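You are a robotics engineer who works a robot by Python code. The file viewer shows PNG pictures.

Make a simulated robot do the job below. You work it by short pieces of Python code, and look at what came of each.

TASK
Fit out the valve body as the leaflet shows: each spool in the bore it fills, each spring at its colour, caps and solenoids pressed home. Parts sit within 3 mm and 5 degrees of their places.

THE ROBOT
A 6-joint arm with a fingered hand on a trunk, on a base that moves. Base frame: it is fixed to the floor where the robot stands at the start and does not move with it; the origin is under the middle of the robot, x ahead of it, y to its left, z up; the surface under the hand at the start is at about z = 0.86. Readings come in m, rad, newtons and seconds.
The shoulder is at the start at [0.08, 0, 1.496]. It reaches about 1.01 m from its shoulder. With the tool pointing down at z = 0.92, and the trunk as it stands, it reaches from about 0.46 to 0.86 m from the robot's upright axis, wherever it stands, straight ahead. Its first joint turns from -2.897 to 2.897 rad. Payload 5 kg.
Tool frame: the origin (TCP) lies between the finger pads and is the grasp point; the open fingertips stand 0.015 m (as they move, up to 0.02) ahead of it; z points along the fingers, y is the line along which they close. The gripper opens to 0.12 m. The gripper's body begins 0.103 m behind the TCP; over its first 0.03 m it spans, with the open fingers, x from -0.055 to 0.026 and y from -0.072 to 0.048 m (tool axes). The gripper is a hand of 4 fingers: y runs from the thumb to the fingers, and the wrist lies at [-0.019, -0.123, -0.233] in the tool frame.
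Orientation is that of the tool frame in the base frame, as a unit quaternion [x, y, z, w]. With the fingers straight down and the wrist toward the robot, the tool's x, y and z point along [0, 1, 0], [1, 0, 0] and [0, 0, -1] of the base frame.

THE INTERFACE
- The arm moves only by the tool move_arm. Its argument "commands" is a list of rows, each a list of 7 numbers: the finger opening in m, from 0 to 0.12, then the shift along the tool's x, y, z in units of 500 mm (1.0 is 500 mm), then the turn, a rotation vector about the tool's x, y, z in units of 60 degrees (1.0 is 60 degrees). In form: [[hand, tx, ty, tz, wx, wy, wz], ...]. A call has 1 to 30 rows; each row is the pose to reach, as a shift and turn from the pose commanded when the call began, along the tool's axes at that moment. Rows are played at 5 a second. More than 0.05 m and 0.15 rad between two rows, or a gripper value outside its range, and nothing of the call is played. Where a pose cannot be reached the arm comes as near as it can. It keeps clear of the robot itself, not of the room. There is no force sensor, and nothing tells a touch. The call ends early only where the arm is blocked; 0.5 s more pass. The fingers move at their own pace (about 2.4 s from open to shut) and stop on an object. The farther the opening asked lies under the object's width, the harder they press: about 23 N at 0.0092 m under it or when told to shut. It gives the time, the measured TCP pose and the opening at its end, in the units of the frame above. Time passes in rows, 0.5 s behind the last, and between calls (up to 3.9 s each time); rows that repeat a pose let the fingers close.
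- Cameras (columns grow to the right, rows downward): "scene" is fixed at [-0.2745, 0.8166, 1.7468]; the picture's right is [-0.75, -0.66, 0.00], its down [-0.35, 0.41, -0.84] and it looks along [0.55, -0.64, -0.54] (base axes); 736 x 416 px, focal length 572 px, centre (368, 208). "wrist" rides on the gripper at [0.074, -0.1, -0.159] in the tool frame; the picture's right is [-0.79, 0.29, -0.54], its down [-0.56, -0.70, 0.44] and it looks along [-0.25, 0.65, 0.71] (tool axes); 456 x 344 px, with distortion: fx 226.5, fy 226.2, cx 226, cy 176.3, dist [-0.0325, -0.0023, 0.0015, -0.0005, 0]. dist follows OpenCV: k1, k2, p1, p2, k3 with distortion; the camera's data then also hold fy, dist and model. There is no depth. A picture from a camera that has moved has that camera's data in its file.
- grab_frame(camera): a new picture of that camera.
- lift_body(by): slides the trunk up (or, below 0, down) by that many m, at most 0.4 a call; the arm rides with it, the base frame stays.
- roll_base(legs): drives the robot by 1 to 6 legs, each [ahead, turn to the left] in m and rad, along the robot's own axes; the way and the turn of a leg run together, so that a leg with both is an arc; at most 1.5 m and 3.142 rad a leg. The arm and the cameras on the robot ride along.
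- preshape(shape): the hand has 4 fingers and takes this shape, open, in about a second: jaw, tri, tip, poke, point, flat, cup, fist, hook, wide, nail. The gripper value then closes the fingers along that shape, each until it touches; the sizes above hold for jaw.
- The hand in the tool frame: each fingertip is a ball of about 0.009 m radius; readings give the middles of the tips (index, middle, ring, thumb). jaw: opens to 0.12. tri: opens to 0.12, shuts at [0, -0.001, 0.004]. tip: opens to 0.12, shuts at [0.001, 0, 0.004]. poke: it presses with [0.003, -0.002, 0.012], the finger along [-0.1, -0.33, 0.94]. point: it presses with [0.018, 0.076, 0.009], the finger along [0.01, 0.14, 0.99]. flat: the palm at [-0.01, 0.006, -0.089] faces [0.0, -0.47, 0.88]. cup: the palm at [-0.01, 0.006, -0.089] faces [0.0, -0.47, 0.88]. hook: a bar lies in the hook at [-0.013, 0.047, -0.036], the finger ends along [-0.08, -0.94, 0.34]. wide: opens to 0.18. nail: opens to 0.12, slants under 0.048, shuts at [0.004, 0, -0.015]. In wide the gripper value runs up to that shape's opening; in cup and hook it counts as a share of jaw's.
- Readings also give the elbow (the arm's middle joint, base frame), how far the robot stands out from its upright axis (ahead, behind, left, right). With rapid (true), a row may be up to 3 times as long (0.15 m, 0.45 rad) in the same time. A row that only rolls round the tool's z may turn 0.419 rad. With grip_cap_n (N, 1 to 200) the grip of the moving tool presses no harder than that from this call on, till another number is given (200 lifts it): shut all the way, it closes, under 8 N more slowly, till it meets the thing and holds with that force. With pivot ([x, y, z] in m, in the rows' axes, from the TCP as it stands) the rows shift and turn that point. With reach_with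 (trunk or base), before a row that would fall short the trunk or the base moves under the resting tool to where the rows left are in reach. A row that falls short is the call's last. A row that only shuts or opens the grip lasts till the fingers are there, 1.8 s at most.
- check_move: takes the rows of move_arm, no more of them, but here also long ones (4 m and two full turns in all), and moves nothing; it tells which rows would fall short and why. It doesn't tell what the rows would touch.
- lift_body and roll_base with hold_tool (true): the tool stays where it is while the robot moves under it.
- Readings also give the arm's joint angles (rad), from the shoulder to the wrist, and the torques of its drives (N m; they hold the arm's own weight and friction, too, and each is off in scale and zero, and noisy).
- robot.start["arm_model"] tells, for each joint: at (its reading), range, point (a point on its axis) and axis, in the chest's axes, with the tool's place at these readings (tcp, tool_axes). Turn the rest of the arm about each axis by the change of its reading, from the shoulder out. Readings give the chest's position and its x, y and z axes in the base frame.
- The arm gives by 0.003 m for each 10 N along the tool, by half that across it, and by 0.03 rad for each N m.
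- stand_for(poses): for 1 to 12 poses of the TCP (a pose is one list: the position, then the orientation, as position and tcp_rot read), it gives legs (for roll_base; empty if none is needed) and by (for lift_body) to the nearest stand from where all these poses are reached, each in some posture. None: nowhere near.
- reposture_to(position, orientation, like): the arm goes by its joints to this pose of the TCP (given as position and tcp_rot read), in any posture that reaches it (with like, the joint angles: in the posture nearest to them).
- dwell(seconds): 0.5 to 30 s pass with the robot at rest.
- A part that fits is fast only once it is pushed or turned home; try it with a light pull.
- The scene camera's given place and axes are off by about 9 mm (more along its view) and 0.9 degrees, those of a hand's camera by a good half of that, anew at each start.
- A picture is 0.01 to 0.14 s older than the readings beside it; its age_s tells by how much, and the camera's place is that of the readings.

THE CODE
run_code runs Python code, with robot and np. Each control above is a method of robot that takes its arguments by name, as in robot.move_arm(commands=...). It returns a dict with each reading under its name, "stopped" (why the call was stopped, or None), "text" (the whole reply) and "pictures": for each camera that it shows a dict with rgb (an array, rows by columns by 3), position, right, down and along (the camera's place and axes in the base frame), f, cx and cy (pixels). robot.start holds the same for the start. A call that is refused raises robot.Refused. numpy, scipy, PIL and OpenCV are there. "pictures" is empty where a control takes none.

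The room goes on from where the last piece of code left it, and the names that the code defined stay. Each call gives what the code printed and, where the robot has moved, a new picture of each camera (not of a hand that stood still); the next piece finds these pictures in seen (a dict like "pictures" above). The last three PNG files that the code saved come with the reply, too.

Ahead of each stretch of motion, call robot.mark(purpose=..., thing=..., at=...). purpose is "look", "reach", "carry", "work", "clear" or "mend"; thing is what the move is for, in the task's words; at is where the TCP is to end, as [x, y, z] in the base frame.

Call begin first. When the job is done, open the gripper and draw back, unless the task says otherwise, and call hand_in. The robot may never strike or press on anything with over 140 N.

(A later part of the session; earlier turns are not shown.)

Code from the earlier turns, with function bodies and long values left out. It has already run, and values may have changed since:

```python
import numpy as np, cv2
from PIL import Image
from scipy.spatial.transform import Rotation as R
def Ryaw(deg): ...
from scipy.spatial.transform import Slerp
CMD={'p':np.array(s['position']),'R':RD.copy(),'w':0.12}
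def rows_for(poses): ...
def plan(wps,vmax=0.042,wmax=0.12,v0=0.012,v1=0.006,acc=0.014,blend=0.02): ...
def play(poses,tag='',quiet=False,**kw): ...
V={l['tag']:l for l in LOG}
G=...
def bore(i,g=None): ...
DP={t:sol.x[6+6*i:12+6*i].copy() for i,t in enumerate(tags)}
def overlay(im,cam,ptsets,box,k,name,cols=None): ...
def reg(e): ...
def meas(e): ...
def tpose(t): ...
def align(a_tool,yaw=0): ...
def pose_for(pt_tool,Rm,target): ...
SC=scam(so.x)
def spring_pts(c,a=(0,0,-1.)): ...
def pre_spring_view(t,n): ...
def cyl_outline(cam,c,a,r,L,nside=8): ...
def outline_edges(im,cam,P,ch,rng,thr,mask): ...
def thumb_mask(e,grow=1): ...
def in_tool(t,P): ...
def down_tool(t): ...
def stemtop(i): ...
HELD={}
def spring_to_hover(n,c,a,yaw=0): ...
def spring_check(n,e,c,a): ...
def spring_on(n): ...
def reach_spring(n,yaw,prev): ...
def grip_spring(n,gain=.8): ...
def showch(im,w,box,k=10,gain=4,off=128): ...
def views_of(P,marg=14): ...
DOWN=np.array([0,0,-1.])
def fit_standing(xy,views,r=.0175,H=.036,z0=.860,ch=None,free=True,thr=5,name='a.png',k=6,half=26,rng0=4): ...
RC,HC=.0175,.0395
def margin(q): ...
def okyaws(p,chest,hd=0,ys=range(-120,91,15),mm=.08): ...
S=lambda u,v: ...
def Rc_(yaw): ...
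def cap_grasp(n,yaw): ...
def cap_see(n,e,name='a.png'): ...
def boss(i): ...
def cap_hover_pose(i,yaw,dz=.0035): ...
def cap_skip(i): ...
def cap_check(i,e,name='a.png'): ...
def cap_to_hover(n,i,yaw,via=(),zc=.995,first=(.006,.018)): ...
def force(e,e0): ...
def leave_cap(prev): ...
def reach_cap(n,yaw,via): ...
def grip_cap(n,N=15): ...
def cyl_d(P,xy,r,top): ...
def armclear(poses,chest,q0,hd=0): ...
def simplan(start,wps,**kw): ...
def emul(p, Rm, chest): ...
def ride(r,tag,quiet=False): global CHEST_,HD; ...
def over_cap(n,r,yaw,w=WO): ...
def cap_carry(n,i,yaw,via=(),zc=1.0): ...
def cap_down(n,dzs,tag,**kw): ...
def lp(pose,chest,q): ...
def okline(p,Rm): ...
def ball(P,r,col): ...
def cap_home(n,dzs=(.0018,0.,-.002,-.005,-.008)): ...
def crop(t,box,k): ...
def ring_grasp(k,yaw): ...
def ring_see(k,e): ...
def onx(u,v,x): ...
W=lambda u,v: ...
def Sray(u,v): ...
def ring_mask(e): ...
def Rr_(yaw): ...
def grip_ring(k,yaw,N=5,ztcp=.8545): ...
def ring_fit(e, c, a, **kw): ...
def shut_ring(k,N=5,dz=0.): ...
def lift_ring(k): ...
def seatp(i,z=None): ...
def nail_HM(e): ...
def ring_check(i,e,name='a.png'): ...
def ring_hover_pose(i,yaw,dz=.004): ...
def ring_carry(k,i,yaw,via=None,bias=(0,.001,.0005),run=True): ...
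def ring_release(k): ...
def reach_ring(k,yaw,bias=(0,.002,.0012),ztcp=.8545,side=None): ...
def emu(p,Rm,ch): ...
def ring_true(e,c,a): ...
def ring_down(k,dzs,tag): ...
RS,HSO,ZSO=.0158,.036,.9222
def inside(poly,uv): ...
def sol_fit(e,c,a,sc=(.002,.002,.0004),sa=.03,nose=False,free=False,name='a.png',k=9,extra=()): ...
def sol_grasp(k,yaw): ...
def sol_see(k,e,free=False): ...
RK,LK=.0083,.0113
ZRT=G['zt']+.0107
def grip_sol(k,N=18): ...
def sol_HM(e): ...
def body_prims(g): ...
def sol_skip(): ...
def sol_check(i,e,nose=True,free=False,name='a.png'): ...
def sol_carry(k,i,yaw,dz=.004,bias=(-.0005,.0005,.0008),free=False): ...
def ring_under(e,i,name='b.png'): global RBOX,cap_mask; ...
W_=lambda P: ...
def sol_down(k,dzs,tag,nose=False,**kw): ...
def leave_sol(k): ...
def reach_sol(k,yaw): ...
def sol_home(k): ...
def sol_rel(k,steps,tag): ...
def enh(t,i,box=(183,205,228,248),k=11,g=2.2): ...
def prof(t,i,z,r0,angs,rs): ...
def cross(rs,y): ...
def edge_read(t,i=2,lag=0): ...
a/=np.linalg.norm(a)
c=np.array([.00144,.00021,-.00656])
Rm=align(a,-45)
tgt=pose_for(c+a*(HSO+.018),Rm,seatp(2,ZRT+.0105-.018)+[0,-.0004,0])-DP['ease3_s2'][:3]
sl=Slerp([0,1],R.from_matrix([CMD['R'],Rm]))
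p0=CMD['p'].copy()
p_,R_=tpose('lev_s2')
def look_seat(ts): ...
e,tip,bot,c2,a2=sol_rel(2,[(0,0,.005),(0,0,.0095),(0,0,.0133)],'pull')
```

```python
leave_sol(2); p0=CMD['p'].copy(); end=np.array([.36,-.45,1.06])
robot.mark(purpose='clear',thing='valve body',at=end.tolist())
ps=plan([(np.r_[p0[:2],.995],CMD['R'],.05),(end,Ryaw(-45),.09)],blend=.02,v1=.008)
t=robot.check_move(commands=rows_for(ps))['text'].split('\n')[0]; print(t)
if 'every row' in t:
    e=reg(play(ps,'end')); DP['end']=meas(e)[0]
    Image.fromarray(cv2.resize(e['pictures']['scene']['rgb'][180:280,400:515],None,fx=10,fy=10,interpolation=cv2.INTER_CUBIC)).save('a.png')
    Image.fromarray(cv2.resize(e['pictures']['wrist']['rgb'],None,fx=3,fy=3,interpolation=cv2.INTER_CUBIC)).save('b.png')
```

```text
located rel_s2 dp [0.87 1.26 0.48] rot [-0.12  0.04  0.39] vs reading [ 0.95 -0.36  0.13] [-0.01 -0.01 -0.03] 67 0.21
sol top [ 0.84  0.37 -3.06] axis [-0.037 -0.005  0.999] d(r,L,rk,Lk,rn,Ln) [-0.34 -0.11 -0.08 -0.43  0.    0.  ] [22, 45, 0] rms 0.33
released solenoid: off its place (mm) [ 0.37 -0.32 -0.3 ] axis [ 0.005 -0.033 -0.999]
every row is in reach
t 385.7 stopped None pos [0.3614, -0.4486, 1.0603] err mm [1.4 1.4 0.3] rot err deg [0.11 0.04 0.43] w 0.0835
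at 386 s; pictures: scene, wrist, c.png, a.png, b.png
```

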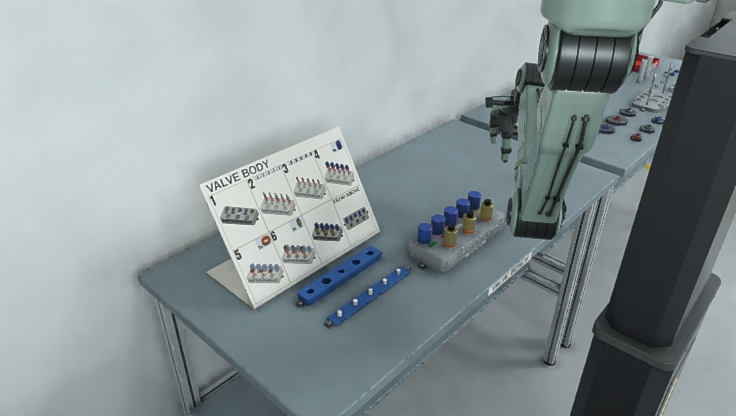

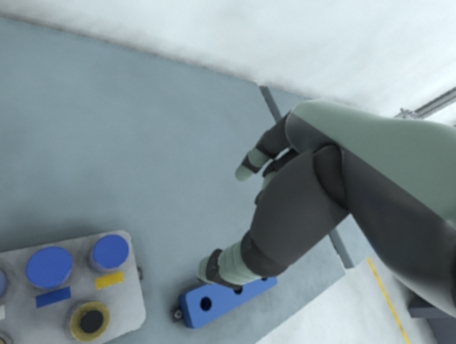

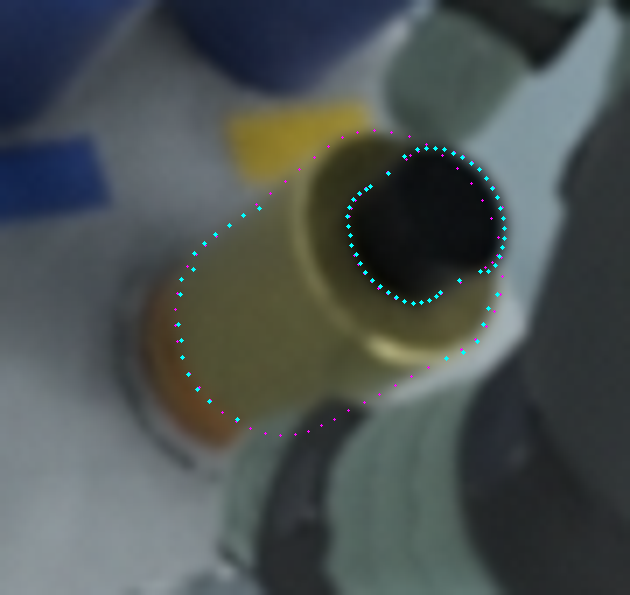

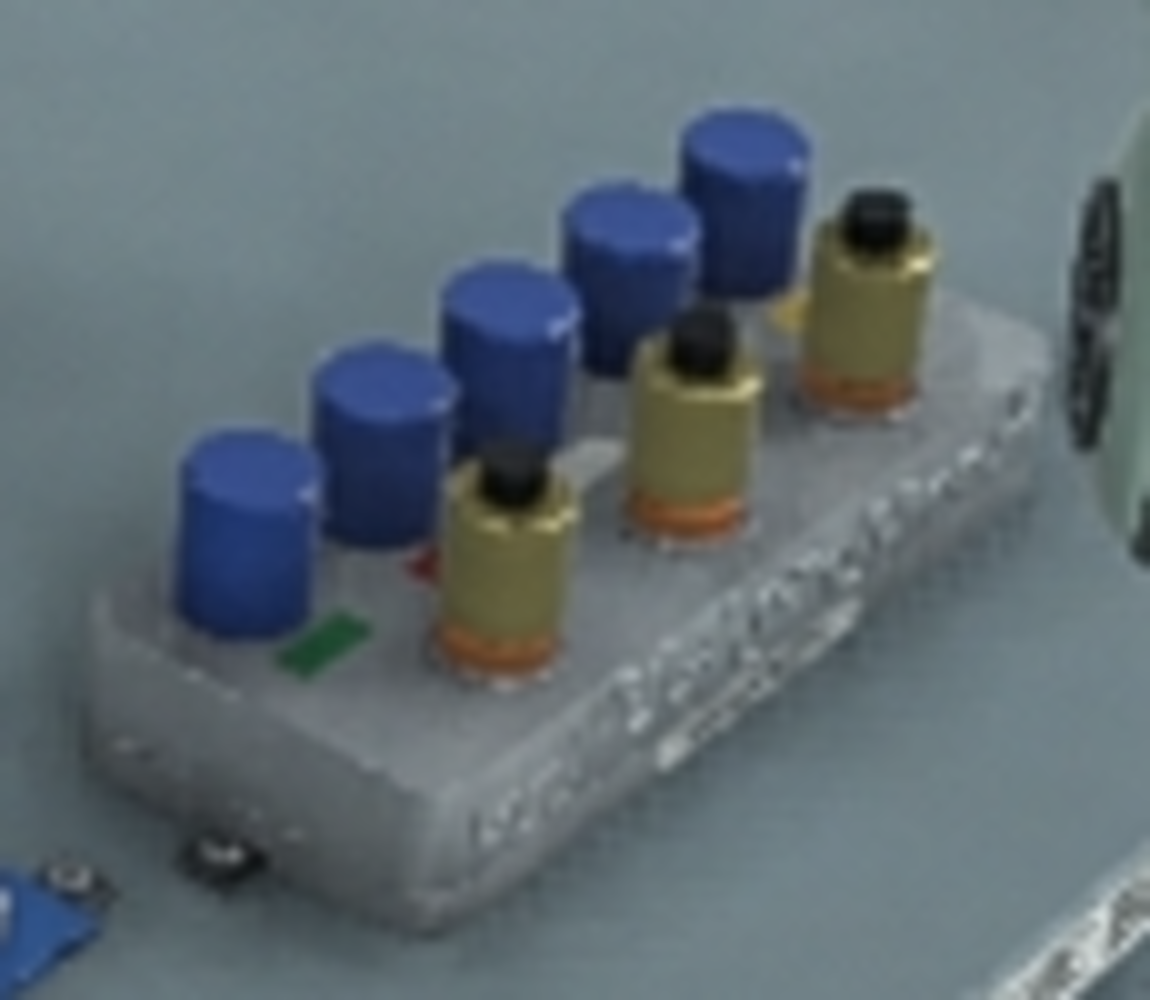

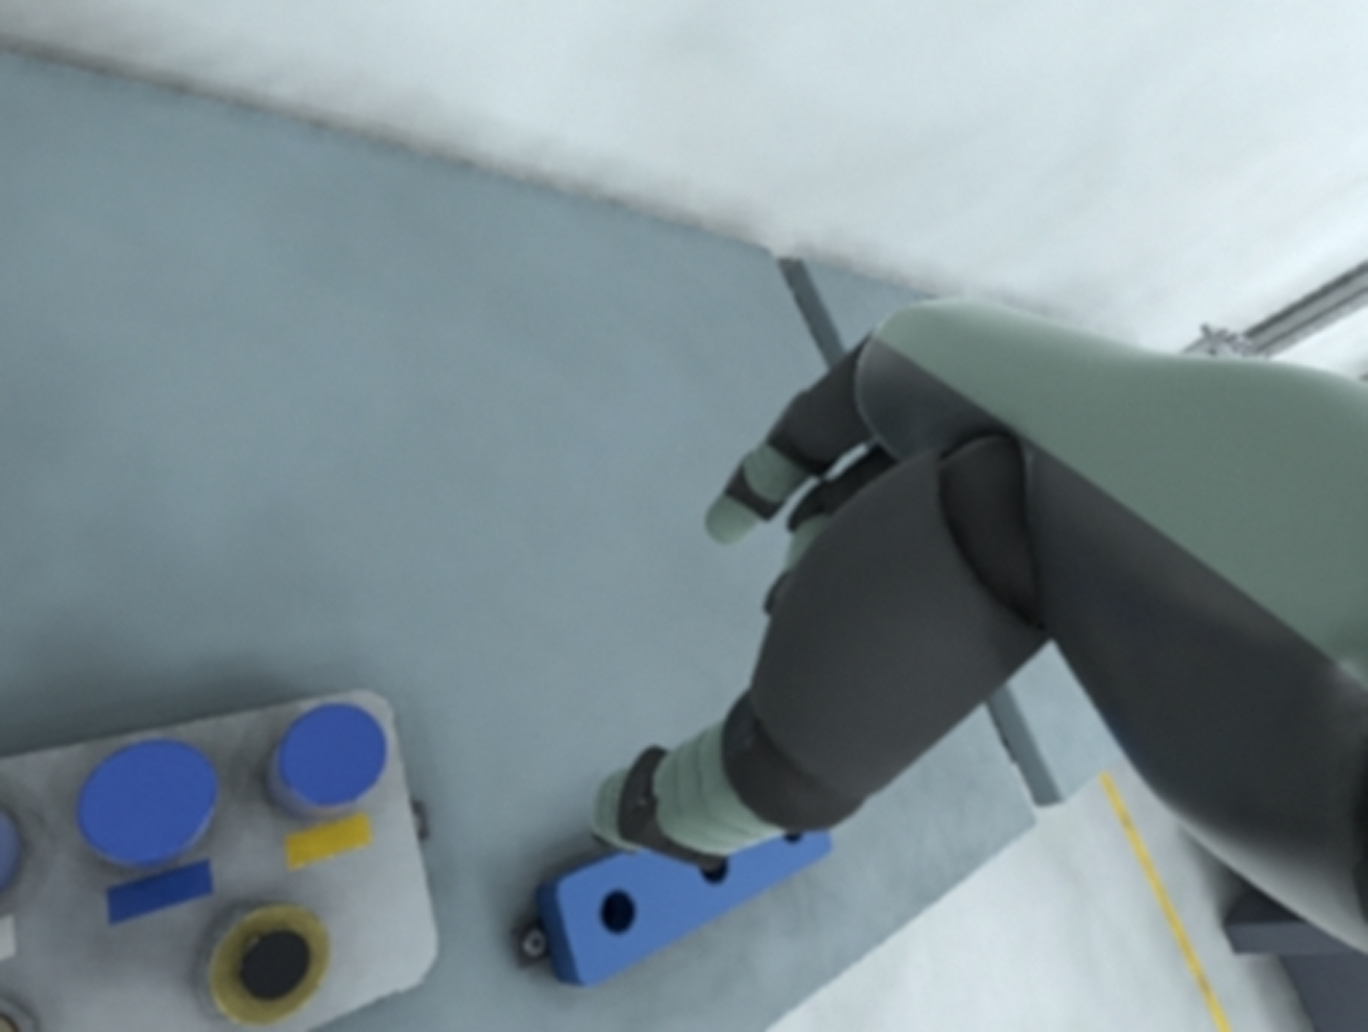

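```python
im=V['end']['pictures']['scene']['rgb']
P=[cyl_outline(SC,np.r_[bore(i)[:2],G['zt']+HC],DOWN,RC,HC) for i in range(5)]+[cyl_outline(SC,seatp(i,ZRT+HSO),DOWN,RS,HSO) for i in range(3)]+[cyl_outline(SC,seatp(i,ZRT+HSO+LK),DOWN,RK,LK) for i in range(3)]
overlay(im,SC,P,(410,185,505,255),12,'a.png')
s0=V['start']['pictures']['scene']['rgb']; g=lambda x:cv2.cvtColor(x,cv2.COLOR_RGB2GRAY).astype(np.float32)
for nm,b in(('leaflet left',(195,170,280,300)),('leaflet right',(300,130,365,215))):
    print(nm,'shift px',np.round(cv2.phaseCorrelate(g(s0)[b[1]:b[3],b[0]:b[2]],g(im)[b[1]:b[3],b[0]:b[2]])[0],2))
```

```text
leaflet left shift px [-0.09  0.41]
leaflet right shift px [-0.47 -0.17]
at 386 s; pictures: a.png
```

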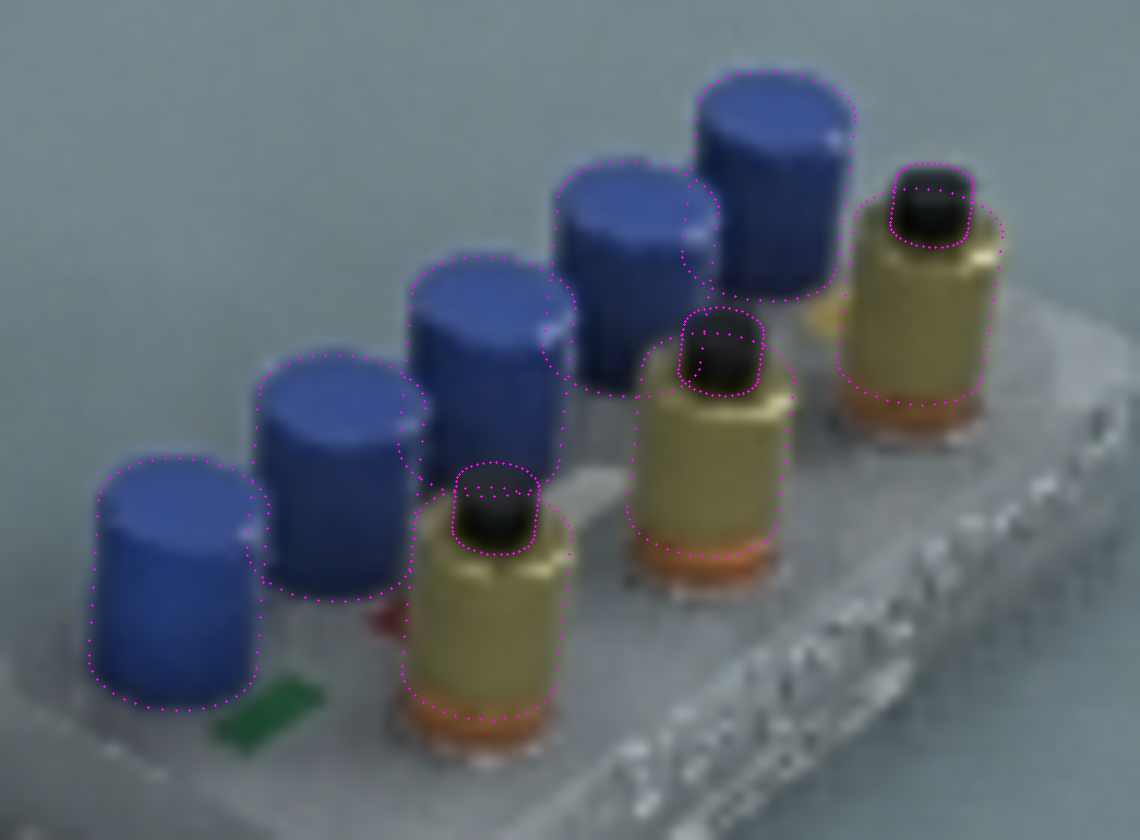

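Request:
hand_in()

```text
Handed in.
```

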